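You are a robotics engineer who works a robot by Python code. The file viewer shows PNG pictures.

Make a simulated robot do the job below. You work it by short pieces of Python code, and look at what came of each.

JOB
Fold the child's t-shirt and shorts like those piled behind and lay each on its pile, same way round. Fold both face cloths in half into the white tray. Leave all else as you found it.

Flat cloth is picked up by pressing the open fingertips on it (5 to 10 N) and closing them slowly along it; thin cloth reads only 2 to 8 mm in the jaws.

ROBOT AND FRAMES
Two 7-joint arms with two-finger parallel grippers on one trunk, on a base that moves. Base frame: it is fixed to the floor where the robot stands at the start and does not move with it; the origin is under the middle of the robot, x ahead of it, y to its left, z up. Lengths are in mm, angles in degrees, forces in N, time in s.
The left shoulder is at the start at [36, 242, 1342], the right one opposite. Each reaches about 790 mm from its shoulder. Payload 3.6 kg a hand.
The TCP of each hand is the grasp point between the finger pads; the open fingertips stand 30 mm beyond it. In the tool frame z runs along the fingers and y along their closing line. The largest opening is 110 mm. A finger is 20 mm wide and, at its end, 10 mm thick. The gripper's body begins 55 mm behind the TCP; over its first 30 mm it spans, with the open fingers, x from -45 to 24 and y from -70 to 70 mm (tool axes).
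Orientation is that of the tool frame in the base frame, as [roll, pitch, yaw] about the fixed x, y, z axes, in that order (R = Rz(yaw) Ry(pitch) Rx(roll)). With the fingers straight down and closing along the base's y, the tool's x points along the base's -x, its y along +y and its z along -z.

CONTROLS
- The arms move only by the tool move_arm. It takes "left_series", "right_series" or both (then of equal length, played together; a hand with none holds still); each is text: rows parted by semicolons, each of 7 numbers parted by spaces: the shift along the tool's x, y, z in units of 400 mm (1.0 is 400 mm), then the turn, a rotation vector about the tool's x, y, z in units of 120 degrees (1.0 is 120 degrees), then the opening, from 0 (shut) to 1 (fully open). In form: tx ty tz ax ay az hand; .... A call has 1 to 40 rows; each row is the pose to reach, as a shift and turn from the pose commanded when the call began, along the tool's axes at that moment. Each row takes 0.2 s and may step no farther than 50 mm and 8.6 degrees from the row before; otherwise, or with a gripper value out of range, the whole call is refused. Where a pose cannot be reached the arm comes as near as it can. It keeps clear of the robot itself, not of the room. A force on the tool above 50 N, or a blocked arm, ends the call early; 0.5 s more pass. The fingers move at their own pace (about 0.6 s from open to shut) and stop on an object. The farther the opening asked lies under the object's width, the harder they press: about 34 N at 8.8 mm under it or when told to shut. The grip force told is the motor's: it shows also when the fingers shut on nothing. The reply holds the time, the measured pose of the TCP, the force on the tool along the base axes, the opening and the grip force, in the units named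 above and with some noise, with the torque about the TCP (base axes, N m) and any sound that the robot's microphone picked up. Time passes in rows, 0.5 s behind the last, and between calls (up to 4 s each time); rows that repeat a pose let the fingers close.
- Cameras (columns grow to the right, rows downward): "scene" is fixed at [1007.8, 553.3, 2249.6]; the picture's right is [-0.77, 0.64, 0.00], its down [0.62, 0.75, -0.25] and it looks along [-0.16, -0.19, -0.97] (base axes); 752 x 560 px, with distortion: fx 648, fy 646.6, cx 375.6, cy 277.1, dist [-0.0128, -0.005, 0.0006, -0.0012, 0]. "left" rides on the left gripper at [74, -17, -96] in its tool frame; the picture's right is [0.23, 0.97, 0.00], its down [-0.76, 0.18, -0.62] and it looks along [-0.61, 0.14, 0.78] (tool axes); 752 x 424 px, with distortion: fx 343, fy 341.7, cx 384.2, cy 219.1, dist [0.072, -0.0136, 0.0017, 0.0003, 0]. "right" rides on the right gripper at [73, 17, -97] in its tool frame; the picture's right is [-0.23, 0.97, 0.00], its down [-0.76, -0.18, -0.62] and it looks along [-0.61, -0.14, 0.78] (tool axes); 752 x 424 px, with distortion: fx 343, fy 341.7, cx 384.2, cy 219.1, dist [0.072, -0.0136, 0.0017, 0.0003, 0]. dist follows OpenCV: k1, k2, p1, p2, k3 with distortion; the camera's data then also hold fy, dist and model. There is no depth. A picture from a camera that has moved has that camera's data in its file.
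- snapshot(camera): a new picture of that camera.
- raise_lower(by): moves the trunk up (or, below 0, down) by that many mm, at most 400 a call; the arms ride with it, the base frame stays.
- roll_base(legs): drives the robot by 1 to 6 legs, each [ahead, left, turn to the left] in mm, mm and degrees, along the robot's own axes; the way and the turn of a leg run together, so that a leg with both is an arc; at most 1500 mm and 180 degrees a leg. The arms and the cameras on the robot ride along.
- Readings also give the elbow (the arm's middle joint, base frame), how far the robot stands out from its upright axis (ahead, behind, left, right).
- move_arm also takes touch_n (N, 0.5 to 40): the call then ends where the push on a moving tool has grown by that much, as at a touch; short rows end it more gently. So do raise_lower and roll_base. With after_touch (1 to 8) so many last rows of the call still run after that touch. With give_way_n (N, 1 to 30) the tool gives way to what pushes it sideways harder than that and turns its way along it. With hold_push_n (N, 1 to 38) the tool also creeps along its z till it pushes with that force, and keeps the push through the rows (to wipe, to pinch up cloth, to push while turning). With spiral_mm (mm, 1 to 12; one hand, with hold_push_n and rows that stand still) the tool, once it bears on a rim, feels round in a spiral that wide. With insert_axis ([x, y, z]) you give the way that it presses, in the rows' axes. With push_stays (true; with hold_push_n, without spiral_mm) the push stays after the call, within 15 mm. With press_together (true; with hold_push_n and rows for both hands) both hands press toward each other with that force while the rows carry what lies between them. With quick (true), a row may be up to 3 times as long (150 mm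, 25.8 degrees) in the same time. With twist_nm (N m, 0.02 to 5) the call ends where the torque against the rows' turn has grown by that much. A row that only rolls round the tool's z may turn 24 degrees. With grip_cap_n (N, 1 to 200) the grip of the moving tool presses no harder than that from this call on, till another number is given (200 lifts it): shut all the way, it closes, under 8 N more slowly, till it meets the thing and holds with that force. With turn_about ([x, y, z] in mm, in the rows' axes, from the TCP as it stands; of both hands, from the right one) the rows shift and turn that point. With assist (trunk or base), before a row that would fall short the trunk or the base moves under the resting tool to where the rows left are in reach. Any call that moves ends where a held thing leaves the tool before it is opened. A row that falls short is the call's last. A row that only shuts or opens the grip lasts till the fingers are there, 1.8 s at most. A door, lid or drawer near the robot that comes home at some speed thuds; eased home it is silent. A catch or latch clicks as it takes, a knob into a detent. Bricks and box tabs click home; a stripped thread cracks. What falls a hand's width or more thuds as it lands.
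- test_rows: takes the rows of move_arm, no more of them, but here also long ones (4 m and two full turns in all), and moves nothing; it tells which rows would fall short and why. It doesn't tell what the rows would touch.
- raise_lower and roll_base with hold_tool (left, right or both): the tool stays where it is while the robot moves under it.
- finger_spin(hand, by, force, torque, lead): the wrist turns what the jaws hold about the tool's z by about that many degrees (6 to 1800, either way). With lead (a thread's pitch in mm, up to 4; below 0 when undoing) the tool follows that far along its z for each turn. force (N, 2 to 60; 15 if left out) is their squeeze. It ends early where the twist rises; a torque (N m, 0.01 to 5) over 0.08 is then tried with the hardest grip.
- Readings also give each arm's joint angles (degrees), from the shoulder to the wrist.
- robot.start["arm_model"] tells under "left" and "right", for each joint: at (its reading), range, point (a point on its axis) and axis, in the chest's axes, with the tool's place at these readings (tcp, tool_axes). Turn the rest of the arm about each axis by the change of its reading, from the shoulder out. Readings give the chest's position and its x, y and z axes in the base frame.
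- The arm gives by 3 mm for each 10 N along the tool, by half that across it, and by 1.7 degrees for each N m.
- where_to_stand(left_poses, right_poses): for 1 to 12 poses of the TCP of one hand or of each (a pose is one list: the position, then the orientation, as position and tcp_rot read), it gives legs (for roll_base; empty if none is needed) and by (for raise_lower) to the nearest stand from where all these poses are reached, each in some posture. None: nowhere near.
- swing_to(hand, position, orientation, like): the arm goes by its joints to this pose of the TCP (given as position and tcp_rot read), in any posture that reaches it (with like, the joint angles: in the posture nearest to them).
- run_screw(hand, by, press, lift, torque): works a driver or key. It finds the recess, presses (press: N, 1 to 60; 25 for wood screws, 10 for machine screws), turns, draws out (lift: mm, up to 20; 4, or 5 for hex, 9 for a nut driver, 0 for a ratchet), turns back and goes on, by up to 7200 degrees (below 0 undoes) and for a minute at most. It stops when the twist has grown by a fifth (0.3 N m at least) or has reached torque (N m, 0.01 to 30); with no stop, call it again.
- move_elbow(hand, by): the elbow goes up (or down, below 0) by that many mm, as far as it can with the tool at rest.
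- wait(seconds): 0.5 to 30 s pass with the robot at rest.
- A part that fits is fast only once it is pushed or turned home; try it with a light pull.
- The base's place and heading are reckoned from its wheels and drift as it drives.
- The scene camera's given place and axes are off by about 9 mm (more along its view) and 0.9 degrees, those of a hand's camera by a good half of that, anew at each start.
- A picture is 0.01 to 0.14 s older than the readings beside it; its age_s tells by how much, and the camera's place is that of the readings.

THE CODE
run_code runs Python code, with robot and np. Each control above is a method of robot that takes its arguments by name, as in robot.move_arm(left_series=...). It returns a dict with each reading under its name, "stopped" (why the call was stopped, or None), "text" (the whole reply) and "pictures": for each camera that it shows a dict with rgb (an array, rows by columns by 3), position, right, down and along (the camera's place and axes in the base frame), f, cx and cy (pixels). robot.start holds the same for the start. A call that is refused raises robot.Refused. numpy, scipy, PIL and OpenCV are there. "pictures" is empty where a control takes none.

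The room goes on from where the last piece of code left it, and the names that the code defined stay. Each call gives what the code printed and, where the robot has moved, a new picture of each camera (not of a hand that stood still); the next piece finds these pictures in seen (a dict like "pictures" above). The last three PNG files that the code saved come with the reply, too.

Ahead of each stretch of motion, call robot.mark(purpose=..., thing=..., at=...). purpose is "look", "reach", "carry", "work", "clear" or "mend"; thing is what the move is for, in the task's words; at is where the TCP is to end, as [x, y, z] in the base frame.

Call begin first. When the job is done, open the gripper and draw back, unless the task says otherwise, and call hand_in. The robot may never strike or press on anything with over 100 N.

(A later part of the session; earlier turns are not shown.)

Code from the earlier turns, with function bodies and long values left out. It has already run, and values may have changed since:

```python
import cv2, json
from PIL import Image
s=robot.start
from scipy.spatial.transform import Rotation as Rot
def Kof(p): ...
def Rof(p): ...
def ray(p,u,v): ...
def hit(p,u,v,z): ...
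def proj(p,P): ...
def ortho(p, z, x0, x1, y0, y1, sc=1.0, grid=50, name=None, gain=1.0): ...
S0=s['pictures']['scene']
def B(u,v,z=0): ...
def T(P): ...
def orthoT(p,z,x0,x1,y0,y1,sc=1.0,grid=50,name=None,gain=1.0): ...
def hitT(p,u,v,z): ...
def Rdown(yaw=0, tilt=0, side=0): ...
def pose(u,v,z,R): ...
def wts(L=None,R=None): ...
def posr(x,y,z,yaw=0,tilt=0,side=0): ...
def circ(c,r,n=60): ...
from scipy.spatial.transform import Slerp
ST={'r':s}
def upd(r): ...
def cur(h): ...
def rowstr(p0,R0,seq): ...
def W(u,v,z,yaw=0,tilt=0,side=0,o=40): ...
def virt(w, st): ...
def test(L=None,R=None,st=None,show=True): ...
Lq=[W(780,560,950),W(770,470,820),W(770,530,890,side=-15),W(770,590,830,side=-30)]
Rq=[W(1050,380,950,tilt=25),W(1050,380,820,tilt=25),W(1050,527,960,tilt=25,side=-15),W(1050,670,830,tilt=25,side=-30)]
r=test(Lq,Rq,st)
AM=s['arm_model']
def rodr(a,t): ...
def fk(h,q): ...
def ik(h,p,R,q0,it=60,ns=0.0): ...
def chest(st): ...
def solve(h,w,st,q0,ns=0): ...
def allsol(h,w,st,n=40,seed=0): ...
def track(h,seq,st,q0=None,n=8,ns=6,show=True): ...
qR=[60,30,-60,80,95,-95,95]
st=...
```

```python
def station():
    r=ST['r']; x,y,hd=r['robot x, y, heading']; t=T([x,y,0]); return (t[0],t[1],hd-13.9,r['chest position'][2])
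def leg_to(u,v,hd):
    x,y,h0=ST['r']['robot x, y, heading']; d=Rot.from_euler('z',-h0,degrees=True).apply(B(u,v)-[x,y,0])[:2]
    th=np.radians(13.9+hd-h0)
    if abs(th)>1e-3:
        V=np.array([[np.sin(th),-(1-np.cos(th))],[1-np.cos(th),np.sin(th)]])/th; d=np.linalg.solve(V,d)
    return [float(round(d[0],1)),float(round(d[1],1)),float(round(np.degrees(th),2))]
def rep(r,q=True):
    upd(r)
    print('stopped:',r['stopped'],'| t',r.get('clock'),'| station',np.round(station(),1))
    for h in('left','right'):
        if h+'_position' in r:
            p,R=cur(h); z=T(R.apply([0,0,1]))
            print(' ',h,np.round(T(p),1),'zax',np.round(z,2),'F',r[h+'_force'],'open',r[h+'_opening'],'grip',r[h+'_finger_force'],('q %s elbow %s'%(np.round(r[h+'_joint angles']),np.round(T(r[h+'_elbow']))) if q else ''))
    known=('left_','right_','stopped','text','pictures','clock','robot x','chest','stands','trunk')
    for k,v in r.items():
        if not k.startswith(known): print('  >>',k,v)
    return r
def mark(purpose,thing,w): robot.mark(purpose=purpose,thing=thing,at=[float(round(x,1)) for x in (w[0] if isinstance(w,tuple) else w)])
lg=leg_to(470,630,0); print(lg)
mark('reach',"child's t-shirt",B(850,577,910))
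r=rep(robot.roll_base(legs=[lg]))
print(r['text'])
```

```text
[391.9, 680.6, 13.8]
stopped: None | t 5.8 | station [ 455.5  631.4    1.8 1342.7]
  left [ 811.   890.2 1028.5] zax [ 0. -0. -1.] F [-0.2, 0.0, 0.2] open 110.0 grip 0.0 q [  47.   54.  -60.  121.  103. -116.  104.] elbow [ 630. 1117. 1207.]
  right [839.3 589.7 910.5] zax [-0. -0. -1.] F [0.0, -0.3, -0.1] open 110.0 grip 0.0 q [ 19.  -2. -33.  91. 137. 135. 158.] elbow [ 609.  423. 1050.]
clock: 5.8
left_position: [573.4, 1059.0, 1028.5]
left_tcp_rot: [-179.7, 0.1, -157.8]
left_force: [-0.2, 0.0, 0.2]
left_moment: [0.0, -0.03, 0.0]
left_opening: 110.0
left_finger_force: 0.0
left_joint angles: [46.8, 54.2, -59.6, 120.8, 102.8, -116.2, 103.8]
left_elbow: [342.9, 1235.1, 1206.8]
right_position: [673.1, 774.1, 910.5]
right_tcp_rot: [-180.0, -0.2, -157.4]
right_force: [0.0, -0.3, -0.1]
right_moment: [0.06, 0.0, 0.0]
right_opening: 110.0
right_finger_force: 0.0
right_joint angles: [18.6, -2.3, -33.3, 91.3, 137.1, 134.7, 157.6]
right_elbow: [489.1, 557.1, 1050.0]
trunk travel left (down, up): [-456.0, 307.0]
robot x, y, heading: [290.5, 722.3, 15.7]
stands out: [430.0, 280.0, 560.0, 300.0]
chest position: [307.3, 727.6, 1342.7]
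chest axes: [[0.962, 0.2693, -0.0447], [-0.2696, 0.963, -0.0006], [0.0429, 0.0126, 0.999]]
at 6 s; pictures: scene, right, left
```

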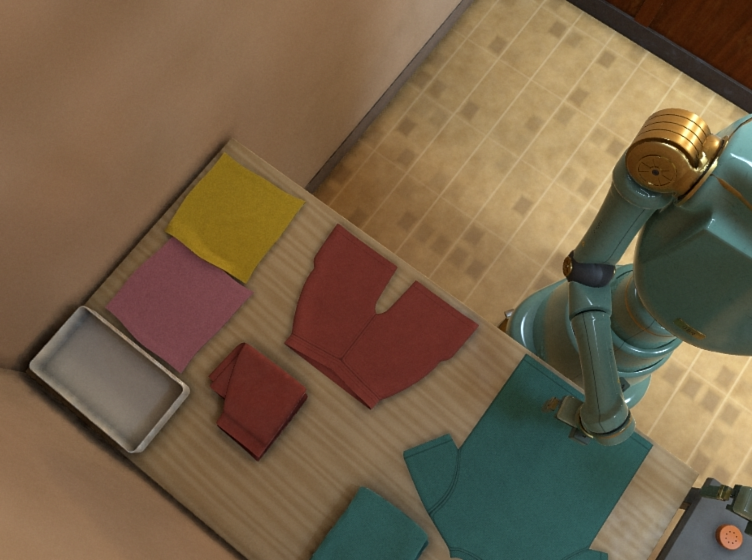

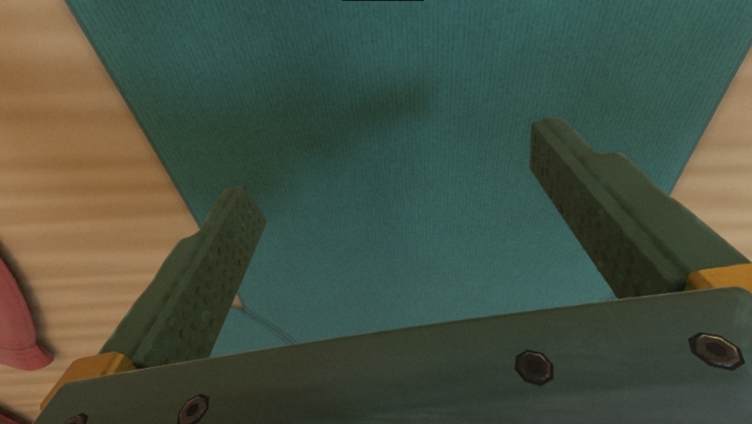

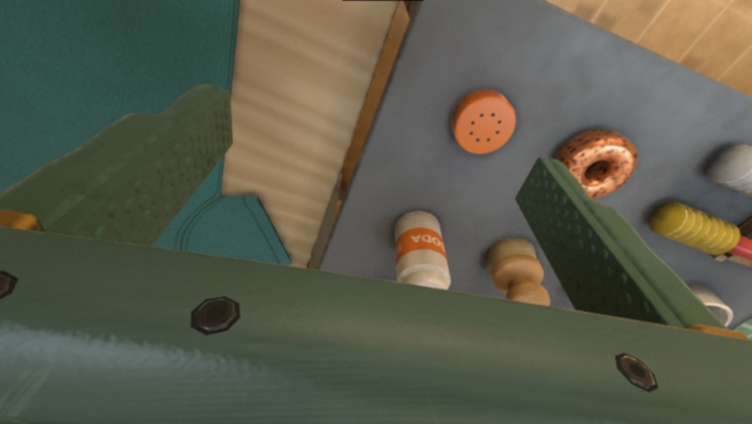

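```python
L1,R1,S1=seen['left'],seen['right'],seen['scene']
for z in (760,775,790,805):
    print(z,'R cam edges',[np.round(hitT(R1,u,v,z)[:2]) for u,v in [(65,0),(198,230),(751,45),(672,190),(243,306)]],
      'L',[np.round(hitT(L1,u,v,z)[:2]) for u,v in [(240,0),(222,194),(257,195)]],
      'scene',[np.round(hitT(S1,u,v,z)[:2]) for u,v in [(526,354),(653,445),(459,449),(598,550)]])
for nm,(u,v) in dict(soda=(417,225),mill=(512,252),orange=(484,122)).items(): print(nm,np.round(hitT(L1,u,v,800)))
orthoT(R1,790,700,1300,250,950,1.2,name='a.png',gain=1.3)
orthoT(L1,790,700,1300,600,1400,1.2,name='b.png',gain=1.3)
```

```text
760 R cam edges [array([782., 405.]), array([961., 406.]), array([839., 819.]), array([948., 820.]), array([1075.,  410.])] L [array([827., 758.]), array([1050.,  761.]), array([1035.,  802.])] scene [array([744., 454.]), array([745., 795.]), array([1010.,  451.]), array([1005.,  812.])]
775 R cam edges [array([781., 416.]), array([949., 417.]), array([834., 806.]), array([937., 807.]), array([1056.,  421.])] L [array([824., 763.]), array([1037.,  765.]), array([1023.,  804.])] scene [array([747., 452.]), array([748., 790.]), array([1011.,  450.]), array([1006.,  807.])]
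790 R cam edges [array([780., 428.]), array([937., 429.]), array([830., 792.]), array([926., 793.]), array([1038.,  432.])] L [array([820., 767.]), array([1024.,  769.]), array([1011.,  807.])] scene [array([751., 451.]), array([752., 785.]), array([1012.,  448.]), array([1007.,  802.])]
805 R cam edges [array([779., 439.]), array([926., 440.]), array([825., 779.]), array([915., 779.]), array([1019.,  443.])] L [array([816., 771.]), array([1011.,  774.]), array([998., 809.])] scene [array([755., 449.]), array([756., 780.]), array([1013.,  446.]), array([1008.,  797.])]
soda [975. 997. 800.]
mill [ 971. 1130.  800.]
orange [ 832. 1002.  800.]
at 6 s; pictures: a.png, b.png
```

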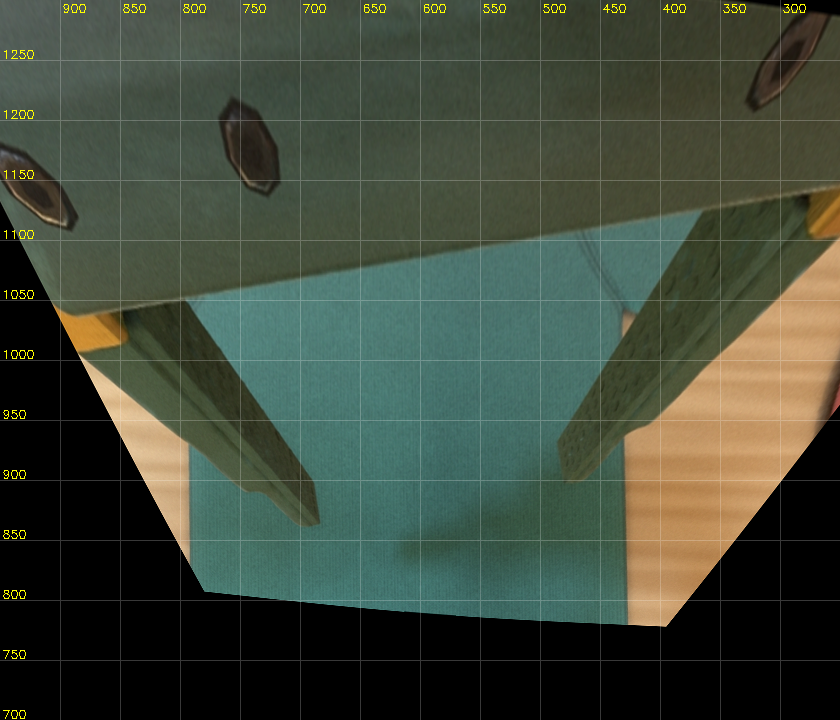

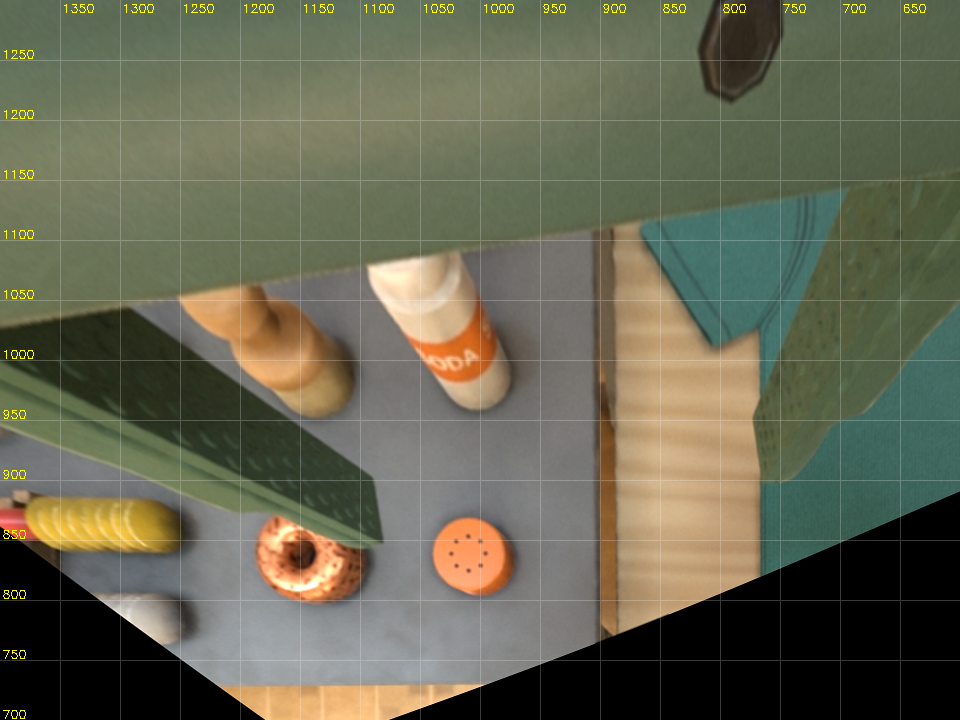

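```python
ZT=810
st=station()
wR=W(1010,400,1230,tilt=25,o=110)
q1,e,pts=solve('right',wR,st,qR,ns=6); print(q1.round(),e,T(pts[3]))
q0=np.array(ST['r']['right_joint angles']); c,Rc=chest(st)
for t in np.linspace(0,1,11):
    p,R,pts,_=fk('right',q0+(q1-q0)*t); print(np.round(T(Rc@p+c)),np.round(T(Rc@R[:,2]),2),np.round(T(Rc@pts[3]+c)))
```

```text
[  80.   44.  -62.   99.  103. -116.   88.] 1.7637617079168e-05 [ 744.7466473   199.94329649 1304.45562371]
[838. 589. 911.] [-0. -0. -1.] [ 608.  423. 1050.]
[955. 546. 965.] [ 0.5  -0.16 -0.85] [ 639.  400. 1062.]
[1043.  532. 1064.] [ 0.87 -0.16 -0.47] [ 668.  376. 1079.]
[1083.  548. 1177.] [ 1.    0.01 -0.02] [ 694.  353. 1100.]
[1078.  588. 1269.] [0.9  0.31 0.31] [ 716.  330. 1124.]
[1044.  632. 1317.] [0.66 0.64 0.4 ] [ 734.  307. 1152.]
[1004.  660. 1315.] [0.4  0.89 0.23] [ 747.  284. 1182.]
[ 979.  653. 1279.] [ 0.24  0.96 -0.13] [ 754.  262. 1213.]
[ 977.  603. 1235.] [ 0.22  0.82 -0.54] [ 756.  241. 1245.]
[ 993.  514. 1212.] [ 0.31  0.47 -0.83] [ 753.  220. 1275.]
[1010.  400. 1230.] [ 0.42  0.   -0.91] [ 745.  200. 1304.]
at 6 s; pictures: none, as the robot has not moved
```

```python
def swing(h,w,like=None):
    kw=dict(hand=h,position=[float(x) for x in w[0]],orientation=[float(x) for x in w[1].as_euler('xyz',degrees=True)])
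    if like is not None: kw['like']=[float(x) for x in like]
    return rep(robot.swing_to(**kw))
mark('reach',"t-shirt's right sleeve",W(1010,400,1060))
swing('right',wR,q1)
r=rep(robot.raise_lower(by=-170,hold_tool='left'))
```

```text
stopped: None | t 10.9 | station [ 455.5  631.2    1.8 1342.9]
  left [ 810.7  889.6 1028.7] zax [ 0. -0. -1.] F [0.0, -0.2, -0.1] open 110.0 grip 0.1 q [  47.   54.  -60.  121.  103. -116.  104.] elbow [ 630. 1117. 1207.]
  right [1010.4  399.8 1229.7] zax [ 0.42  0.   -0.91] F [-0.1, 0.1, 0.2] open 110.0 grip 0.1 q [  82.   45.  -64.   99.  103. -114.   87.] elbow [ 744.  198. 1310.]
stopped: None | t 14.1 | station [ 455.5  631.2    1.8 1175.7]
  left [ 810.4  889.1 1029.2] zax [ 0. -0. -1.] F [0.4, 0.0, -0.5] open 110.0 grip 0.0 q [  84.   61.  -62.  134.  144. -133.  128.] elbow [ 689. 1140. 1140.]
  right [1009.7  399.5 1059.9] zax [ 0.42  0.   -0.91] F [-0.4, -0.4, 0.4] open 110.0 grip 0.1 q [  94.   51.  -73.  110.  106. -110.   93.] elbow [ 764.  173. 1163.]
at 14 s; pictures: scene, right
```

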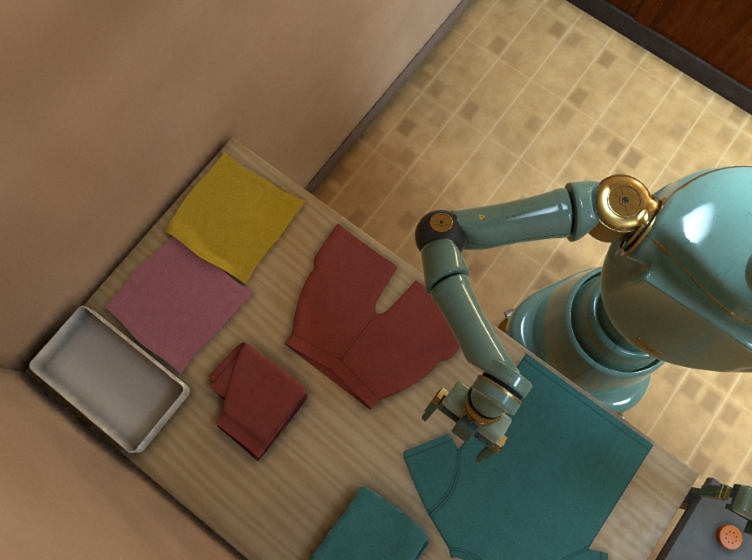

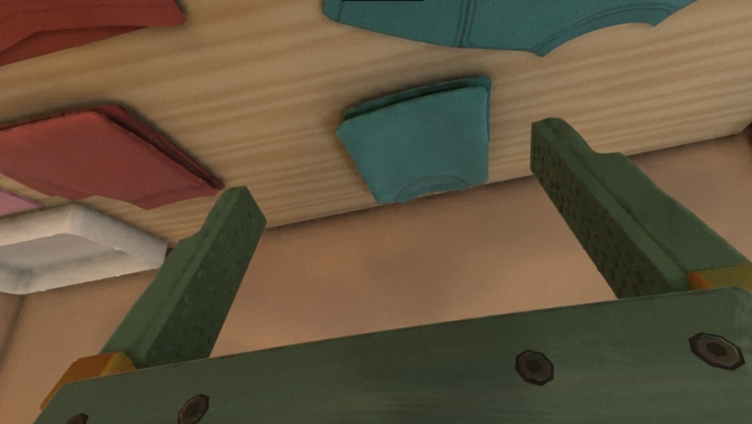

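```python
def snap(cam,n=1):
    ps=[robot.snapshot(camera=cam)['pictures'][cam] for _ in range(n)]
    p=dict(ps[-1]); p['rgb']=np.mean([q['rgb'].astype(float) for q in ps],0).round().astype(np.uint8); p['f32']=np.mean([q['rgb'].astype(np.float32) for q in ps],0); return p
def crop(p,x0,y0,x1,y1,k,name,gain=1.6,flip=False):
    im=p.get('f32',p['rgb'].astype(np.float32))[y0:y1,x0:x1]
    im=cv2.resize(im,None,fx=k,fy=k,interpolation=cv2.INTER_CUBIC)
    im=np.clip(im*gain,0,255).astype(np.uint8)
    if flip: im=im[::-1,::-1]
    Image.fromarray(im).save(name)
R2=snap('right',5)
crop(R2,320,60,520,220,6,'a.png',2.0,True)
crop(R2,480,0,720,75,6,'b.png',2.0,True)
orthoT(R2,840,1050,1480,-120,760,1.6,name='c.png',gain=1.8)
```

```text
at 14 s; pictures: a.png, b.png, c.png
```

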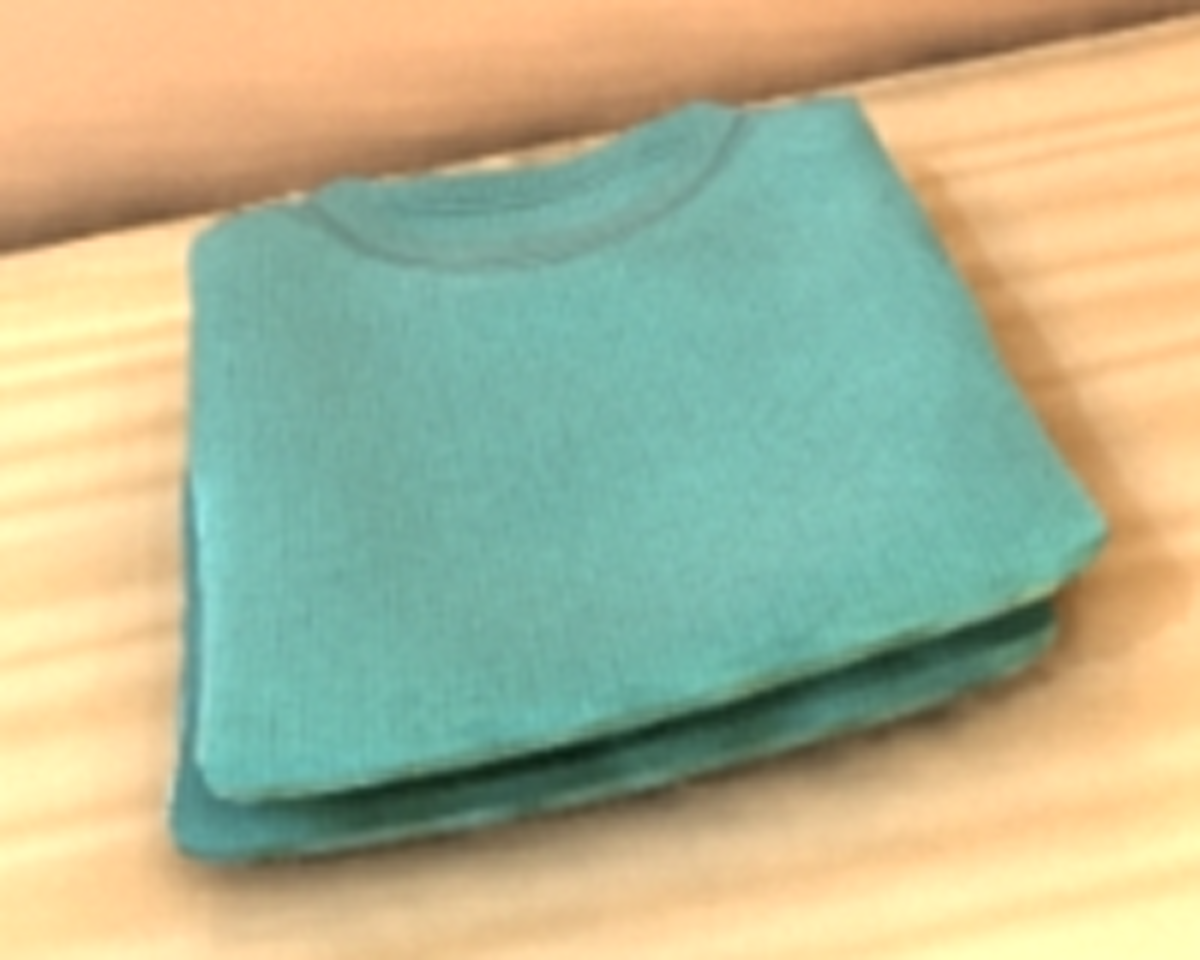

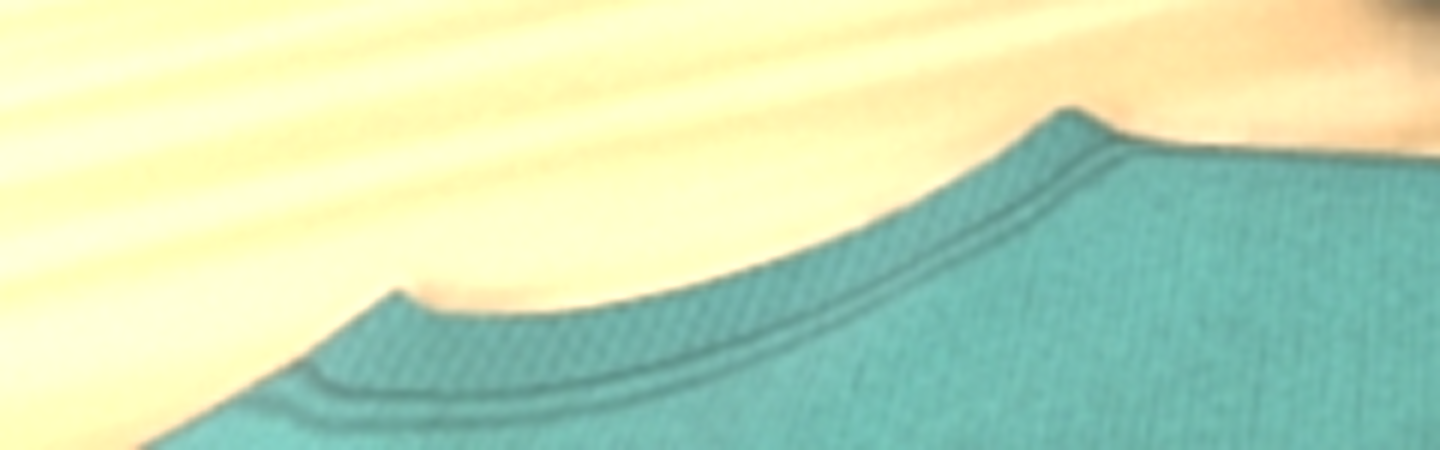

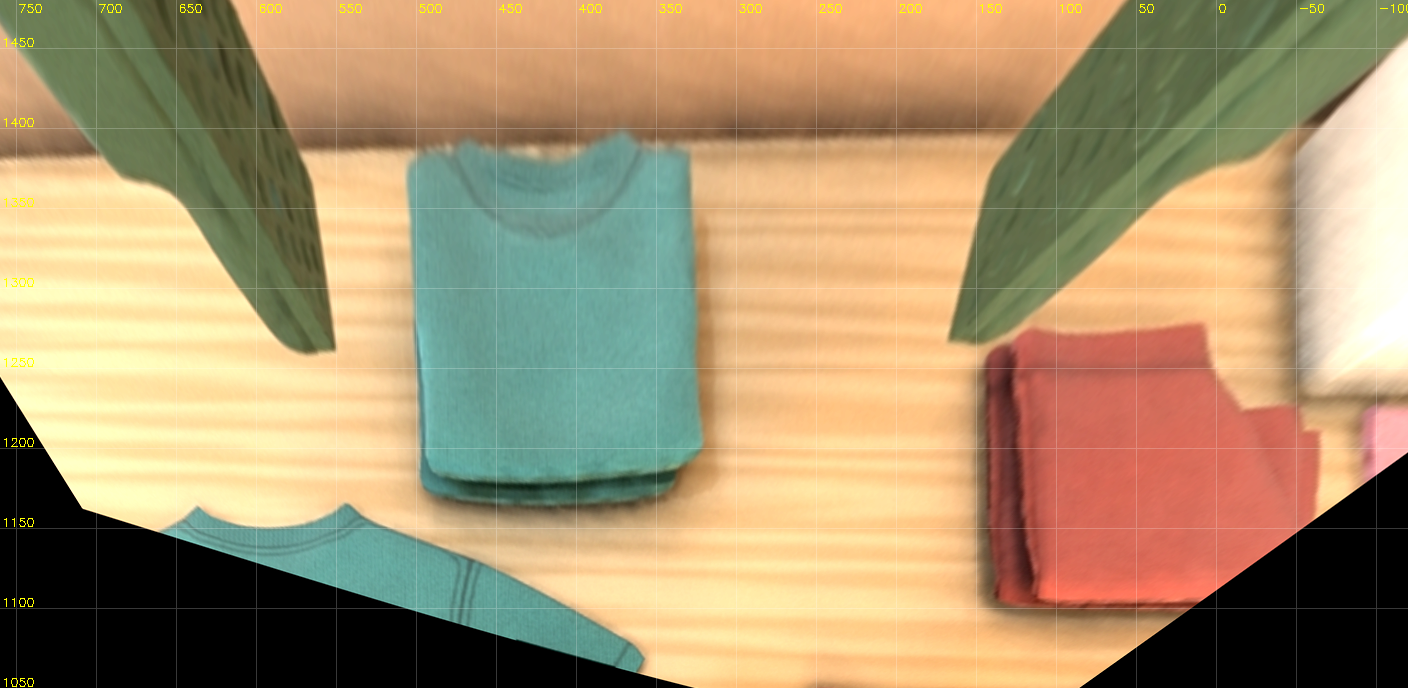

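```python
def wts2(L=None,R=None):
    kw={}
    f=lambda ws:[[float(x) for x in np.r_[w[0],w[1].as_euler('xyz',degrees=True)]] for w in ws]
    if L: kw['left_poses']=f(L)
    if R: kw['right_poses']=f(R)
    r=robot.where_to_stand(**kw)
    if r['legs'] is None: print(None); return
    x,y,hd=ST['r']['robot x, y, heading']; p=np.array([x,y,0.])
    for a,l,t in r['legs']:
        p=p+Rot.from_euler('z',hd,degrees=True).apply([a,l,0]); hd+=t
    print(r['legs'],r['by'],'-> u,v',np.round(T(p)[:2]),'hd',round(hd-13.9,1))
for u in (1150,1200,1250,1300,1400):
    print(u,end=' '); wts2([W(u,490,870)],[W(u,340,870)])
for u in (1350,1400,1430):
    print(u,end=' '); wts2([W(u,490,1070,tilt=75)],[W(u,340,1070,tilt=75)])
S2=snap('scene',4)
crop(S2,480,150,752,430,4,'a.png',1.3)
orthoT(R2,ZT,1050,1480,-120,760,1.6,name='c.png',gain=1.5)
orthoT(S0,ZT,700,1500,-480,1000,1.0,name='b.png',gain=1.3);
```

```text
1150 [[150.0, -225.0, 0.0]] 0.0 -> u,v [612. 411.] hd 1.8
1200 [[150.0, -225.0, 0.0]] 0.0 -> u,v [612. 411.] hd 1.8
1250 None
1300 None
1400 None
1350 [[150.0, -225.0, 0.0]] 0.0 -> u,v [612. 411.] hd 1.8
1400 [[150.0, -225.0, 0.0]] 0.0 -> u,v [612. 411.] hd 1.8
1430 None
at 14 s; pictures: scene, a.png, c.png, b.png
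```

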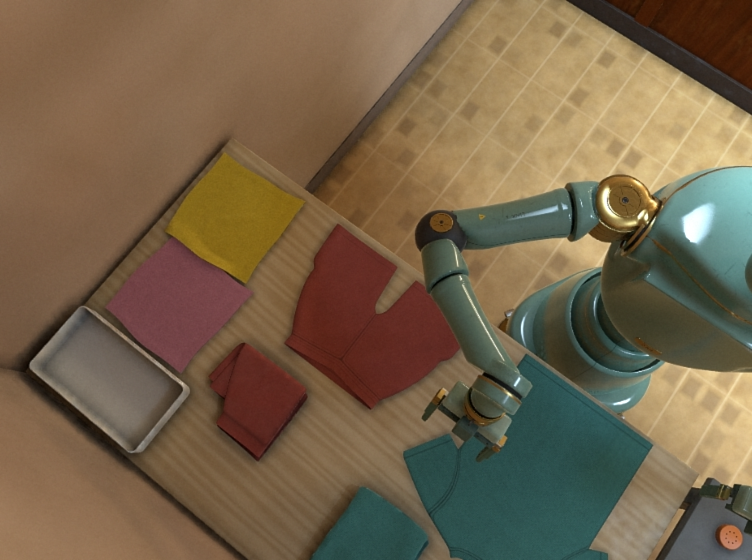

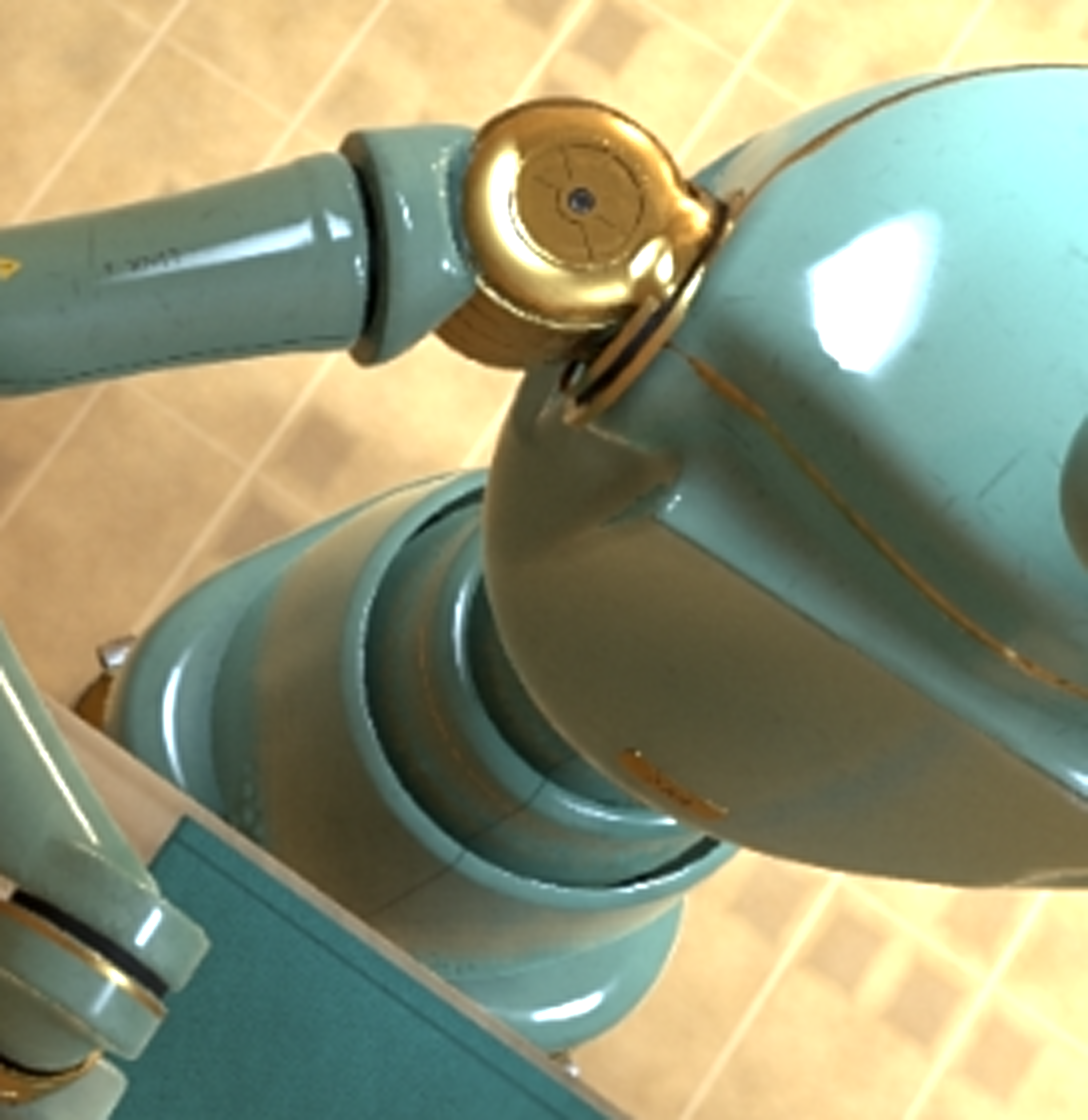

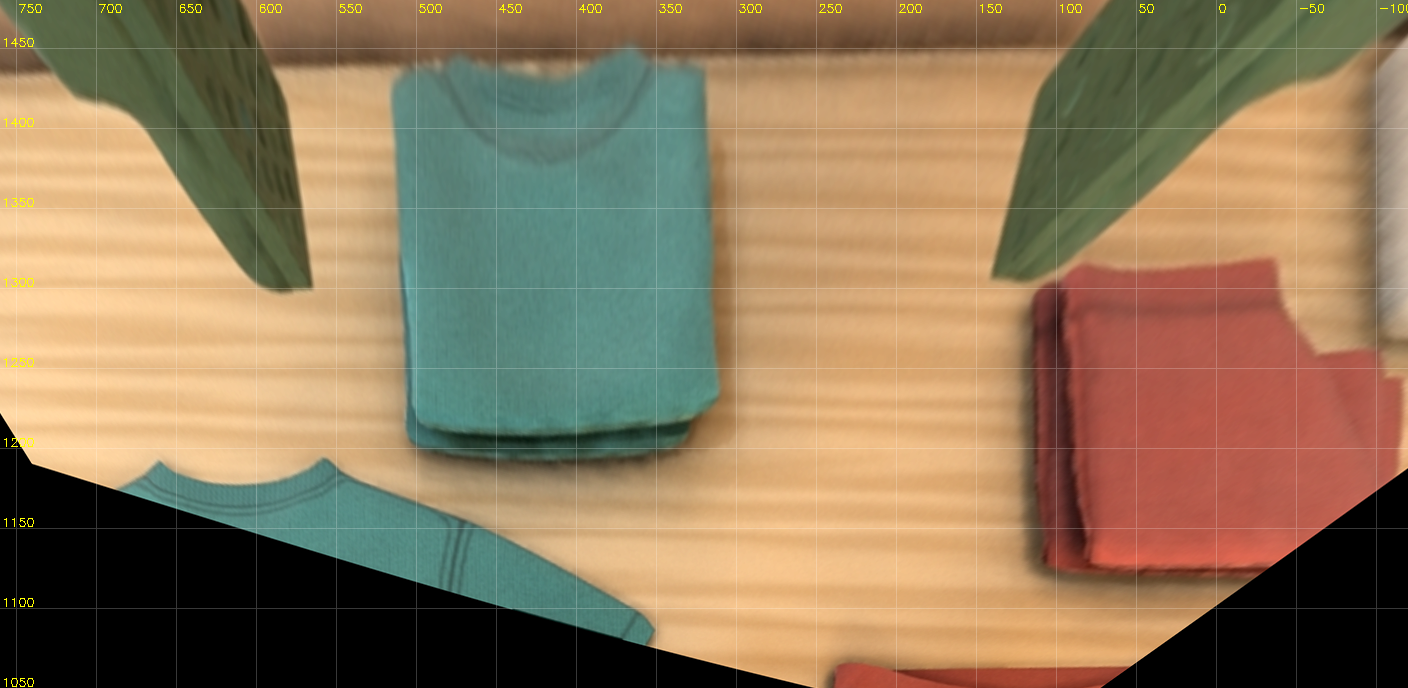

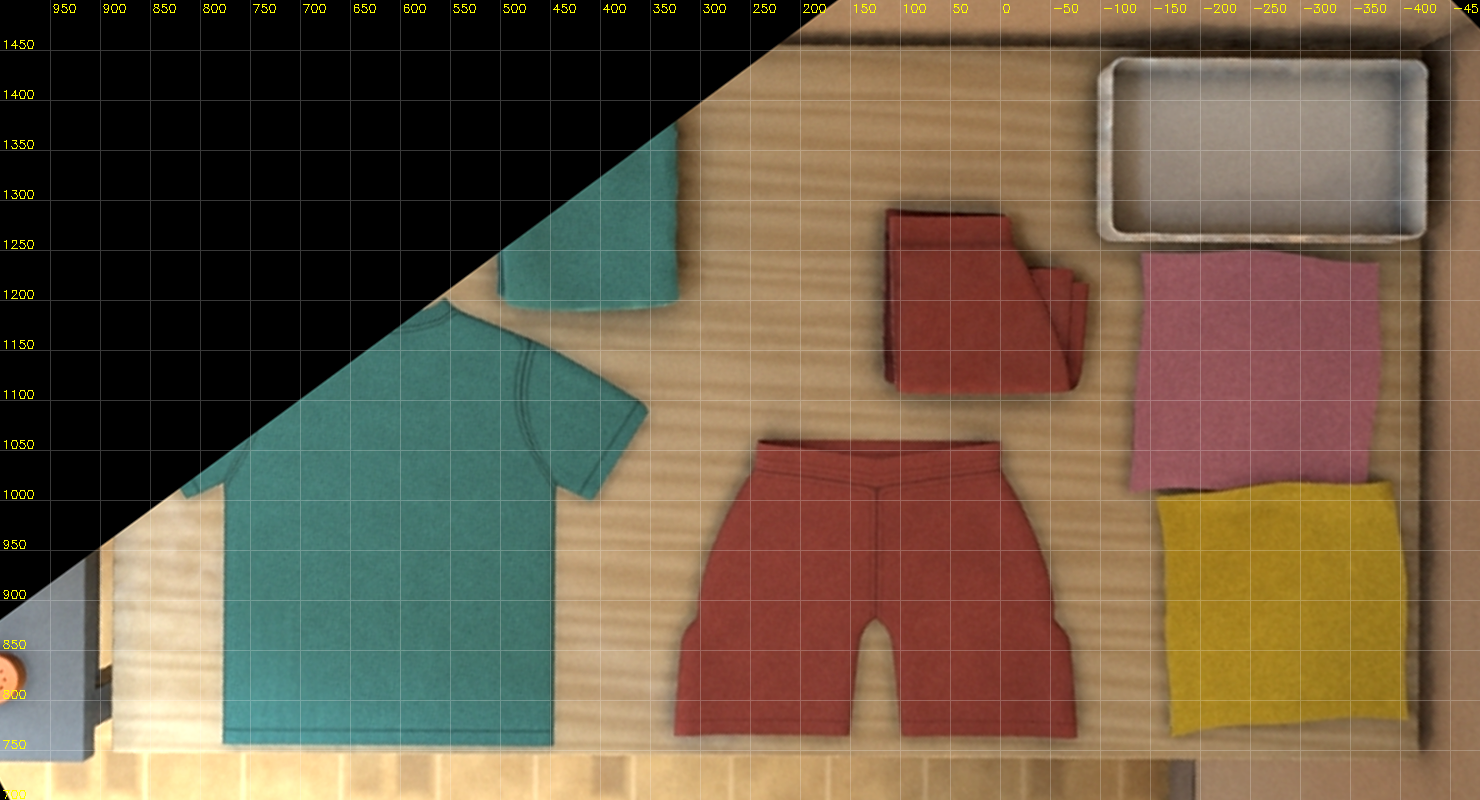

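```python
def Wt(u,v,z,yaw=0,tilt=0,side=0,o=40):
    R=Rdown(yaw,tilt,side); return (B(u,v,z)-R.apply([0,0,30]),R,o)
def segd(a,b,c,d):
    t=np.linspace(0,1,12)[:,None]; P=a+(b-a)*t; Q=c+(d-c)*t
    return np.linalg.norm(P[:,None]-Q[None],axis=2).min()
def caps(pts,w):
    R=w[1]; p=w[0]
    return [(pts[1],pts[3],48),(pts[3],pts[5],42),(pts[5],p+R.apply([0,0,-90]),45),(p+R.apply([-10,-50,-75]),p+R.apply([-10,50,-75]),32),(p+R.apply([40,0,-110]),p+R.apply([75,0,-100]),25),(p+R.apply([0,0,-55]),p+R.apply([0,0,25]),18)]
def evalplan(Lq,Rq,st,qL=None,qR_=None,show=False):
    a=track('left',Lq,st,qL,n=4,show=show); b=track('right',Rq,st,qR_,n=4,show=show)
    err=max([x[1] for x in a[1:]+b[1:]]); cl=1e9; body=1e9; mar=1e9
    c=B(st[0],st[1],0)
    for (x,y,wl,wr) in zip(a,b,Lq,Rq):
        A=caps(x[2],wl); C=caps(y[2],wr)
        for i in A:
            for j in C: cl=min(cl,segd(i[0],i[1],j[0],j[1])-i[2]-j[2])
        for i in A[1:]+C[1:]: body=min(body,segd(i[0],i[1],c+[0,0,st[3]-300],c+[0,0,st[3]])-i[2]-150)
        for h,z in(('left',x),('right',y)):
            lim=AM[h]['lim']; mar=min(mar,(z[0]-lim[:,0]).min(),(lim[:,1]-z[0]).min())
    return round(err),round(cl),round(body),round(mar)
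F1L=[Wt(1065,825,900,tilt=25),Wt(1065,825,ZT,tilt=25),Wt(1065,695,ZT+95,tilt=25,side=15),Wt(1065,593,ZT+15,tilt=25,side=35)]
for yaw in(90,-90):
  F1R=[Wt(780,763,900,yaw),Wt(780,763,ZT,yaw),Wt(795,705,ZT+55,yaw,side=25),Wt(795,655,ZT+18,yaw,side=50)]
  for st in [station(),(480,560,0,1175),(480,560,-15,1175),(500,600,-15,1175),(500,620,-25,1175)]:
    print(yaw,np.round(st),evalplan(F1L,F1R,st))
  evalplan(F1L,F1R,(500,600,-15,1175),show=True)
```

```text
90 [ 455.  631.    2. 1176.] (62, 43, 110, 4)
90 [ 480  560    0 1175] (181, 43, 84, 7)
90 [ 480  560  -15 1175] (198, 43, 84, 13)
90 [ 500  600  -15 1175] (181, 43, 64, 19)
90 [ 500  620  -25 1175] (187, 43, 55, 15)
left [1052.  825.  927.] q [ 57.  66. -61. 113.  83. -94.  88.] err 0/0 elbow [ 795. 1054. 1098.] wrist [ 972.  825. 1099.]
left [1052.  825.  837.] q [ 48.  62. -64. 106.  68. -81.  85.] err 0/0 elbow [ 791. 1044. 1063.] wrist [ 972.  825. 1009.]
left [1052.  688.  931.] q [  72.   37.  -77.  102.   91. -126.  115.] err 0/0 elbow [ 883.  919. 1088.] wrist [ 972.  643. 1098.]
left [1052.  577.  847.] q [  74.    4.  -98.   63.   89. -126.  115.] err 0/0 elbow [ 882.  740. 1074.] wrist [972. 479. 988.]
right [780. 763. 930.] q [ 89.  -4. -89. 108. 114. -98.  37.] err 127/127 elbow [ 783.  327. 1156.] wrist [ 777.  617. 1165.]
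right [780. 763. 840.] q [ 89.  -4. -89. 106. 116. -98.  35.] err 181/181 elbow [ 783.  327. 1156.] wrist [ 786.  617. 1164.]
right [795. 692. 892.] q [ 69.  -3. -90. 101.  92. -83.  22.] err 0/153 elbow [ 758.  325. 1049.] wrist [ 795.  612. 1064.]
right [795. 632. 847.] q [ 47.  19. -79. 107.  86. -59. -15.] err 0/0 elbow [661. 230. 959.] wrist [795. 487. 969.]
-90 [ 455.  631.    2. 1176.] (208, -59, 108, 3)
-90 [ 480  560    0 1175] (209, -52, 83, 3)
-90 [ 480  560  -15 1175] (248, -44, 83, 3)
-90 [ 500  600  -15 1175] (219, -62, 65, 3)
-90 [ 500  620  -25 1175] (234, -40, 65, 3)
left [1052.  825.  927.] q [ 57.  66. -61. 113.  83. -94.  88.] err 0/0 elbow [ 795. 1054. 1098.] wrist [ 972.  825. 1099.]
left [1052.  825.  837.] q [ 48.  62. -64. 106.  68. -81.  85.] err 0/0 elbow [ 791. 1044. 1063.] wrist [ 972.  825. 1009.]
left [1052.  688.  931.] q [  72.   37.  -77.  102.   91. -126.  115.] err 0/0 elbow [ 883.  919. 1088.] wrist [ 972.  643. 1098.]
left [1052.  577.  847.] q [  74.    4.  -98.   63.   89. -126.  115.] err 0/0 elbow [ 882.  740. 1074.] wrist [972. 479. 988.]
right [780. 763. 930.] q [ 69. -20. -90.  35. 136. -92. 140.] err 228/228 elbow [ 758.  419. 1062.] wrist [983. 586. 988.]
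right [780. 763. 840.] q [ 61. -20. -90.  35. 136. -91. 140.] err 197/219 elbow [ 740.  424. 1027.] wrist [953. 594. 928.]
right [795. 692. 892.] q [ 67. -20. -90.  35. 136. -90. 140.] err 153/180 elbow [ 753.  420. 1052.] wrist [975. 588. 970.]
right [795. 632. 847.] q [  46.  -20.  -38.   35.  110. -117.  140.] err 141/143 elbow [712. 420. 983.] wrist [971. 524. 909.]
at 14 s; pictures: none, as the robot has not moved
```

```python
def ik(h,p,R,q0,it=40,ns=0.0):
    m=AM[h]; q=np.array(q0,float); lim=m['lim']; lo=lim[:,0]+3; hi=lim[:,1]-3; last=1e9
    for k in range(it):
        pp,RR,pts,axs=fk(h,q)
        e=np.r_[p-pp,200*cv2.Rodrigues(R@RR.T)[0].ravel()]; n=np.linalg.norm(e)
        if n<0.5 and (ns==0 or k>4): break
        if k>12 and last-n<0.05: break
        last=n
        J=np.vstack([np.cross(axs,pp-pts).T,200*axs.T]); w=np.ones(7)
        for _ in range(4):
            Jw=J*w; Ji=Jw.T@np.linalg.inv(Jw@Jw.T+(25+n)*np.eye(6)); dq=np.degrees(Ji@e)
            if ns and k<4:
                x=(q-lim.mean(1))/(np.diff(lim,axis=1)[:,0]/2); dq+=w*((np.eye(7)-Ji@Jw)@(-ns*x**5*w))
            dq*=min(1,12/max(1e-9,np.abs(dq).max()))
            bad=((q<=lo+1e-6)&(dq<-1e-9))|((q>=hi-1e-6)&(dq>1e-9))
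            if not bad.any(): break
            w[bad]=0
        q=np.clip(q+dq,lo,hi)
    return q,n
for yaw in(90,-90):
  F1R=[Wt(780,763,900,yaw),Wt(780,763,ZT,yaw),Wt(795,705,ZT+55,yaw,side=25),Wt(795,655,ZT+18,yaw,side=50)]
  for st in [station(),(455,560,0,1175),(480,600,0,1175),(455,600,-15,1175),(480,650,-15,1175),(480,680,-25,1175),(455,600,15,1175)]:
    print(yaw,np.round(st),evalplan(F1L,F1R,st))
  evalplan(F1L,F1R,station(),show=True)
```

```text
90 [ 455.  631.    2. 1176.] (55, 43, 110, 3)
90 [ 455  560    0 1175] (39, 35, 109, 3)
90 [ 480  600    0 1175] (19, 43, 84, 3)
90 [ 455  600  -15 1175] (75, 43, 102, 3)
90 [ 480  650  -15 1175] (11, 43, 84, 3)
90 [ 480  680  -25 1175] (31, 43, 76, 3)
90 [ 455  600   15 1175] (100, 33, 109, 3)
left [1052.  825.  927.] q [  64.   26.  -58.   80.   76. -101.   72.] err 0/0 elbow [ 744.  996. 1050.] wrist [ 972.  825. 1099.]
left [1052.  825.  837.] q [ 58.  24. -61.  73.  65. -86.  66.] err 0/0 elbow [ 731.  985. 1017.] wrist [ 972.  825. 1009.]
left [1052.  688.  931.] q [  72.    1.  -68.   62.   70. -114.   85.] err 0/0 elbow [ 780.  859. 1074.] wrist [ 972.  643. 1098.]
left [1052.  577.  847.] q [  69.  -20.  -85.   33.   57. -101.   82.] err 55/55 elbow [ 749.  748. 1065.] wrist [940. 541. 998.]
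right [780. 763. 930.] q [  81.   -8.  -89.   89.  115. -113.   46.] err 0/0 elbow [ 795.  474. 1113.] wrist [ 780.  763. 1120.]
right [780. 763. 840.] q [  70.   -9.  -94.   83.  101. -106.   38.] err 0/0 elbow [ 776.  475. 1055.] wrist [ 780.  763. 1030.]
right [795. 692. 892.] q [ 63.  19. -81. 112.  90. -88.  26.] err 0/0 elbow [ 770.  326. 1031.] wrist [ 795.  612. 1064.]
right [795. 632. 847.] q [ 40.  38. -69. 115.  85. -55. -14.] err 0/0 elbow [673. 224. 975.] wrist [795. 487. 969.]
-90 [ 455.  631.    2. 1176.] (55, 22, 108, 3)
-90 [ 455  560    0 1175] (75, 15, 108, 3)
-90 [ 480  600    0 1175] (66, 21, 85, 3)
-90 [ 455  600  -15 1175] (86, 38, 110, 3)
-90 [ 480  650  -15 1175] (68, 43, 83, 3)
-90 [ 480  680  -25 1175] (67, 43, 79, 3)
-90 [ 455  600   15 1175] (100, 10, 110, 3)
left [1052.  825.  927.] q [  64.   26.  -58.   80.   76. -101.   72.] err 0/0 elbow [ 744.  996. 1050.] wrist [ 972.  825. 1099.]
left [1052.  825.  837.] q [ 58.  24. -61.  73.  65. -86.  66.] err 0/0 elbow [ 731.  985. 1017.] wrist [ 972.  825. 1009.]
left [1052.  688.  931.] q [  72.    1.  -68.   62.   70. -114.   85.] err 0/0 elbow [ 780.  859. 1074.] wrist [ 972.  643. 1098.]
left [1052.  577.  847.] q [  69.  -20.  -85.   33.   57. -101.   82.] err 55/55 elbow [ 749.  748. 1065.] wrist [940. 541. 998.]
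right [780. 763. 930.] q [ 127.  -20. -134.   92.  159.  -45.  169.] err 35/35 elbow [ 743.  525. 1319.] wrist [ 805.  729. 1124.]
right [780. 763. 840.] q [ 109.  -20. -138.   84.  147.  -42.  169.] err 46/46 elbow [ 776.  524. 1235.] wrist [ 820.  724. 1030.]
right [795. 692. 892.] q [ 123.   -8. -144.  111.  129.   -6.  169.] err 4/27 elbow [ 773.  460. 1310.] wrist [ 800.  613. 1066.]
right [795. 632. 847.] q [  96.   27. -137.  115.  139.    6.  112.] err 0/11 elbow [ 791.  277. 1169.] wrist [795. 486. 969.]
at 14 s; pictures: none, as the robot has not moved
```

```python
import time,itertools
t0=time.time()
qL0=[60,30,-60,90,80,-100,80]; qR0=[70,20,-80,100,90,-100,60]
F1L=[Wt(1065,825,900,tilt=30),Wt(1065,825,ZT,tilt=30),Wt(1065,695,ZT+95,tilt=30,side=10),Wt(1065,593,ZT+15,tilt=30,side=25)]
F1R=[Wt(785,763,900,90),Wt(785,763,ZT,90),Wt(795,705,ZT+55,90,side=20),Wt(795,655,ZT+18,90,side=40)]
res=[]
for u,v,hd in itertools.product((470,500,530),(540,580,620),(0,-12)):
    st=(u,v,hd,1175); res.append((st,evalplan(F1L,F1R,st,qL0,qR0)))
for r in res: print(r)
print(time.time()-t0)
F2L=[Wt(1125,672,900,tilt=35),Wt(1125,672,ZT,tilt=35),Wt(1125,523,ZT+125,-10,tilt=35,side=10),Wt(1125,390,ZT+20,-10,tilt=35,side=25)]
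F2R=[Wt(815,672,900,20),Wt(815,672,ZT,20),Wt(815,523,ZT+125,10,side=10),Wt(815,390,ZT+20,side=25)]
res=[]
for u,v,hd in itertools.product((500,540),(400,440,480,520),(0,-12,-24)):
    st=(u,v,hd,1175); res.append((st,evalplan(F2L,F2R,st,qL0,qR0)))
for r in res: print(r)
```

```text
((470, 540, 0, 1175), (59, 33, 99, 3))
((470, 540, -12, 1175), (81, 34, 92, 3))
((470, 580, 0, 1175), (5, 34, 94, 3))
((470, 580, -12, 1175), (78, 34, 94, 3))
((470, 620, 0, 1175), (3, 33, 94, 3))
((470, 620, -12, 1175), (32, 34, 94, 3))
((500, 540, 0, 1175), (56, 34, 69, 3))
((500, 540, -12, 1175), (85, 34, 59, 3))
((500, 580, 0, 1175), (2, 34, 64, 3))
((500, 580, -12, 1175), (70, 34, 64, 3))
((500, 620, 0, 1175), (0, 34, 65, 8))
((500, 620, -12, 1175), (26, 34, 65, 3))
((530, 540, 0, 1175), (44, 34, 40, 3))
((530, 540, -12, 1175), (84, 34, 40, 3))
((530, 580, 0, 1175), (7, 34, 34, 3))
((530, 580, -12, 1175), (56, 34, 34, 3))
((530, 620, 0, 1175), (0, 34, 35, 9))
((530, 620, -12, 1175), (22, 34, 35, 3))
1.2352871894836426
((500, 400, 0, 1175), (96, 8, 74, 3))
((500, 400, -12, 1175), (134, 35, 74, 3))
((500, 400, -24, 1175), (189, 69, 41, 3))
((500, 440, 0, 1175), (68, 18, 71, 3))
((500, 440, -12, 1175), (94, 45, 71, 3))
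((500, 440, -24, 1175), (137, 74, 38, 3))
((500, 480, 0, 1175), (50, 29, 66, 3))
((500, 480, -12, 1175), (83, 49, 66, 3))
((500, 480, -24, 1175), (112, 76, 54, 3))
((500, 520, 0, 1175), (76, 35, 68, 3))
((500, 520, -12, 1175), (32, 59, 68, 3))
((500, 520, -24, 1175), (73, 70, 68, 3))
((540, 400, 0, 1175), (74, 22, 35, 3))
((540, 400, -12, 1175), (118, 53, 35, 3))
((540, 400, -24, 1175), (169, 71, -6, 3))
((540, 440, 0, 1175), (51, 34, 32, 3))
((540, 440, -12, 1175), (95, 61, 32, 3))
((540, 440, -24, 1175), (125, 78, -4, 3))
((540, 480, 0, 1175), (38, 43, 26, 3))
((540, 480, -12, 1175), (68, 70, 26, 3))
((540, 480, -24, 1175), (99, 86, 26, 3))
((540, 520, 0, 1175), (67, 50, 29, 3))
((540, 520, -12, 1175), (33, 69, 29, 3))
((540, 520, -24, 1175), (75, 88, 29, 3))
at 14 s; pictures: none, as the robot has not moved
```

```python
from scipy.interpolate import PchipInterpolator
from scipy.spatial.transform import RotationSpline
def now(h,o=None):
    p,R=cur(h); return (p,R,ST['r'][h+'_opening'] if o is None else o)
OPEN={'left':110,'right':110}
def build(paths,step=42,ang=7.5,ease=True):
    # paths: hand -> waypoints (equal count); returns hand -> rows, in step with each other
    full={h:[now(h,OPEN[h])]+list(w) for h,w in paths.items()}; n=len(next(iter(full.values())))
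    seg=[max(max(np.linalg.norm(f[i+1][0]-f[i][0])/step,np.degrees((f[i][1].inv()*f[i+1][1]).magnitude())/ang,0.05) for f in full.values()) for i in range(n-1)]
    t=np.r_[0,np.cumsum(seg)]; N=max(1,int(np.ceil(t[-1])))
    while True:
        x=np.linspace(0,1,N+1)[1:]
        if ease and N>3: x=0.65*x+0.35*(3*x*x-2*x**3)
        tt=np.clip(x*t[-1],0,t[-1]); out={}; ok=True
        for h,f in full.items():
            P=np.array([w[0] for w in f]); P=PchipInterpolator(t,P)(tt)
            Rs=Slerp(t,Rot.concatenate([w[1] for w in f]))(tt); O=np.interp(tt,t,[w[2] for w in f])
            out[h]=[(P[i],Rs[i],O[i]) for i in range(N)]
            q=[f[0]]+out[h]
            for a,b in zip(q,q[1:]):
                if np.linalg.norm(a[0]-b[0])>min(48,step*1.2) or np.degrees((a[1].inv()*b[1]).magnitude())>min(8.3,ang*1.2): ok=False
        if ok: return out
        N+=1
def send(rows,check=True,q=True,**kw):
    a={h+'_series':rowstr(*cur(h),w) for h,w in rows.items()}
    if check:
        t=robot.test_rows(**a)
        if any('fall short' in k and 'would' in k for k in t if t[k]) : 
            print('NOT SENT:',t['text']); return None
    r=robot.move_arm(**a,**kw)
    for h,w in rows.items(): OPEN[h]=w[-1][2]
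    return rep(r,q)
def go(L=None,R=None,step=42,ang=7.5,ease=True,check=True,dry=False,**kw):
    rows=build({h:w for h,w in(('left',L),('right',R)) if w},step,ang,ease)
    n=len(next(iter(rows.values()))); print('rows',n)
    if dry:
        print(robot.test_rows(**{h+'_series':rowstr(*cur(h),w) for h,w in rows.items()})['text']); return rows
    return send(rows,check,**kw)
def tip(h):
    p,R=cur(h); return T(p+R.apply([0,0,30]))
mark('reach',"t-shirt's left sleeve and hem",Wt(1065,825,ZT+55,tilt=30))
r=rep(robot.roll_base(legs=[leg_to(505,617,0)]))
r=go([Wt(1040,830,ZT+120,tilt=25,o=60),Wt(1060,825,ZT+55,tilt=30,o=40)],[Wt(830,690,ZT+120,75,o=60),Wt(788,763,ZT+55,90,o=36)])
```

```text
stopped: None | t 15.7 | station [ 5.0660e+02  6.1560e+02 -4.0000e-01  1.1755e+03]
  left [ 868.1  865.2 1028.5] zax [ 0. -0. -1.] F [0.3, 0.0, -0.3] open 110.0 grip 0.1 q [  84.   61.  -62.  134.  144. -133.  128.] elbow [ 753. 1120. 1140.]
  right [1051.9  369.  1059. ] zax [ 0.42 -0.01 -0.91] F [-0.1, -0.2, 0.3] open 110.0 grip 0.0 q [  94.   51.  -73.  110.  106. -110.   93.] elbow [ 797.  150. 1163.]
rows 15
stopped: None | t 19.3 | station [ 5.064e+02  6.157e+02 -4.000e-01  1.176e+03]
  left [1044.4  824.8  891.8] zax [ 0.5   0.   -0.87] F [0.1, 0.1, 0.0] open 40.0 grip 0.1 q [  49.   38.  -48.  111.   66. -107.   85.] elbow [ 763. 1036.  989.]
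  right [787.7 763.7 895. ] zax [-0.  0. -1.] F [-0.3, 0.3, -0.1] open 36.0 grip 0.0 q [  77.  -15.  -91.   95.  110. -120.   59.] elbow [ 854.  483. 1062.]
  >> left joints allow a turn about the tool's z of [270.0, -120.0]
  >> right joints allow a turn about the tool's z of [120.0, -250.0]
at 19 s; pictures: scene, right, left
```

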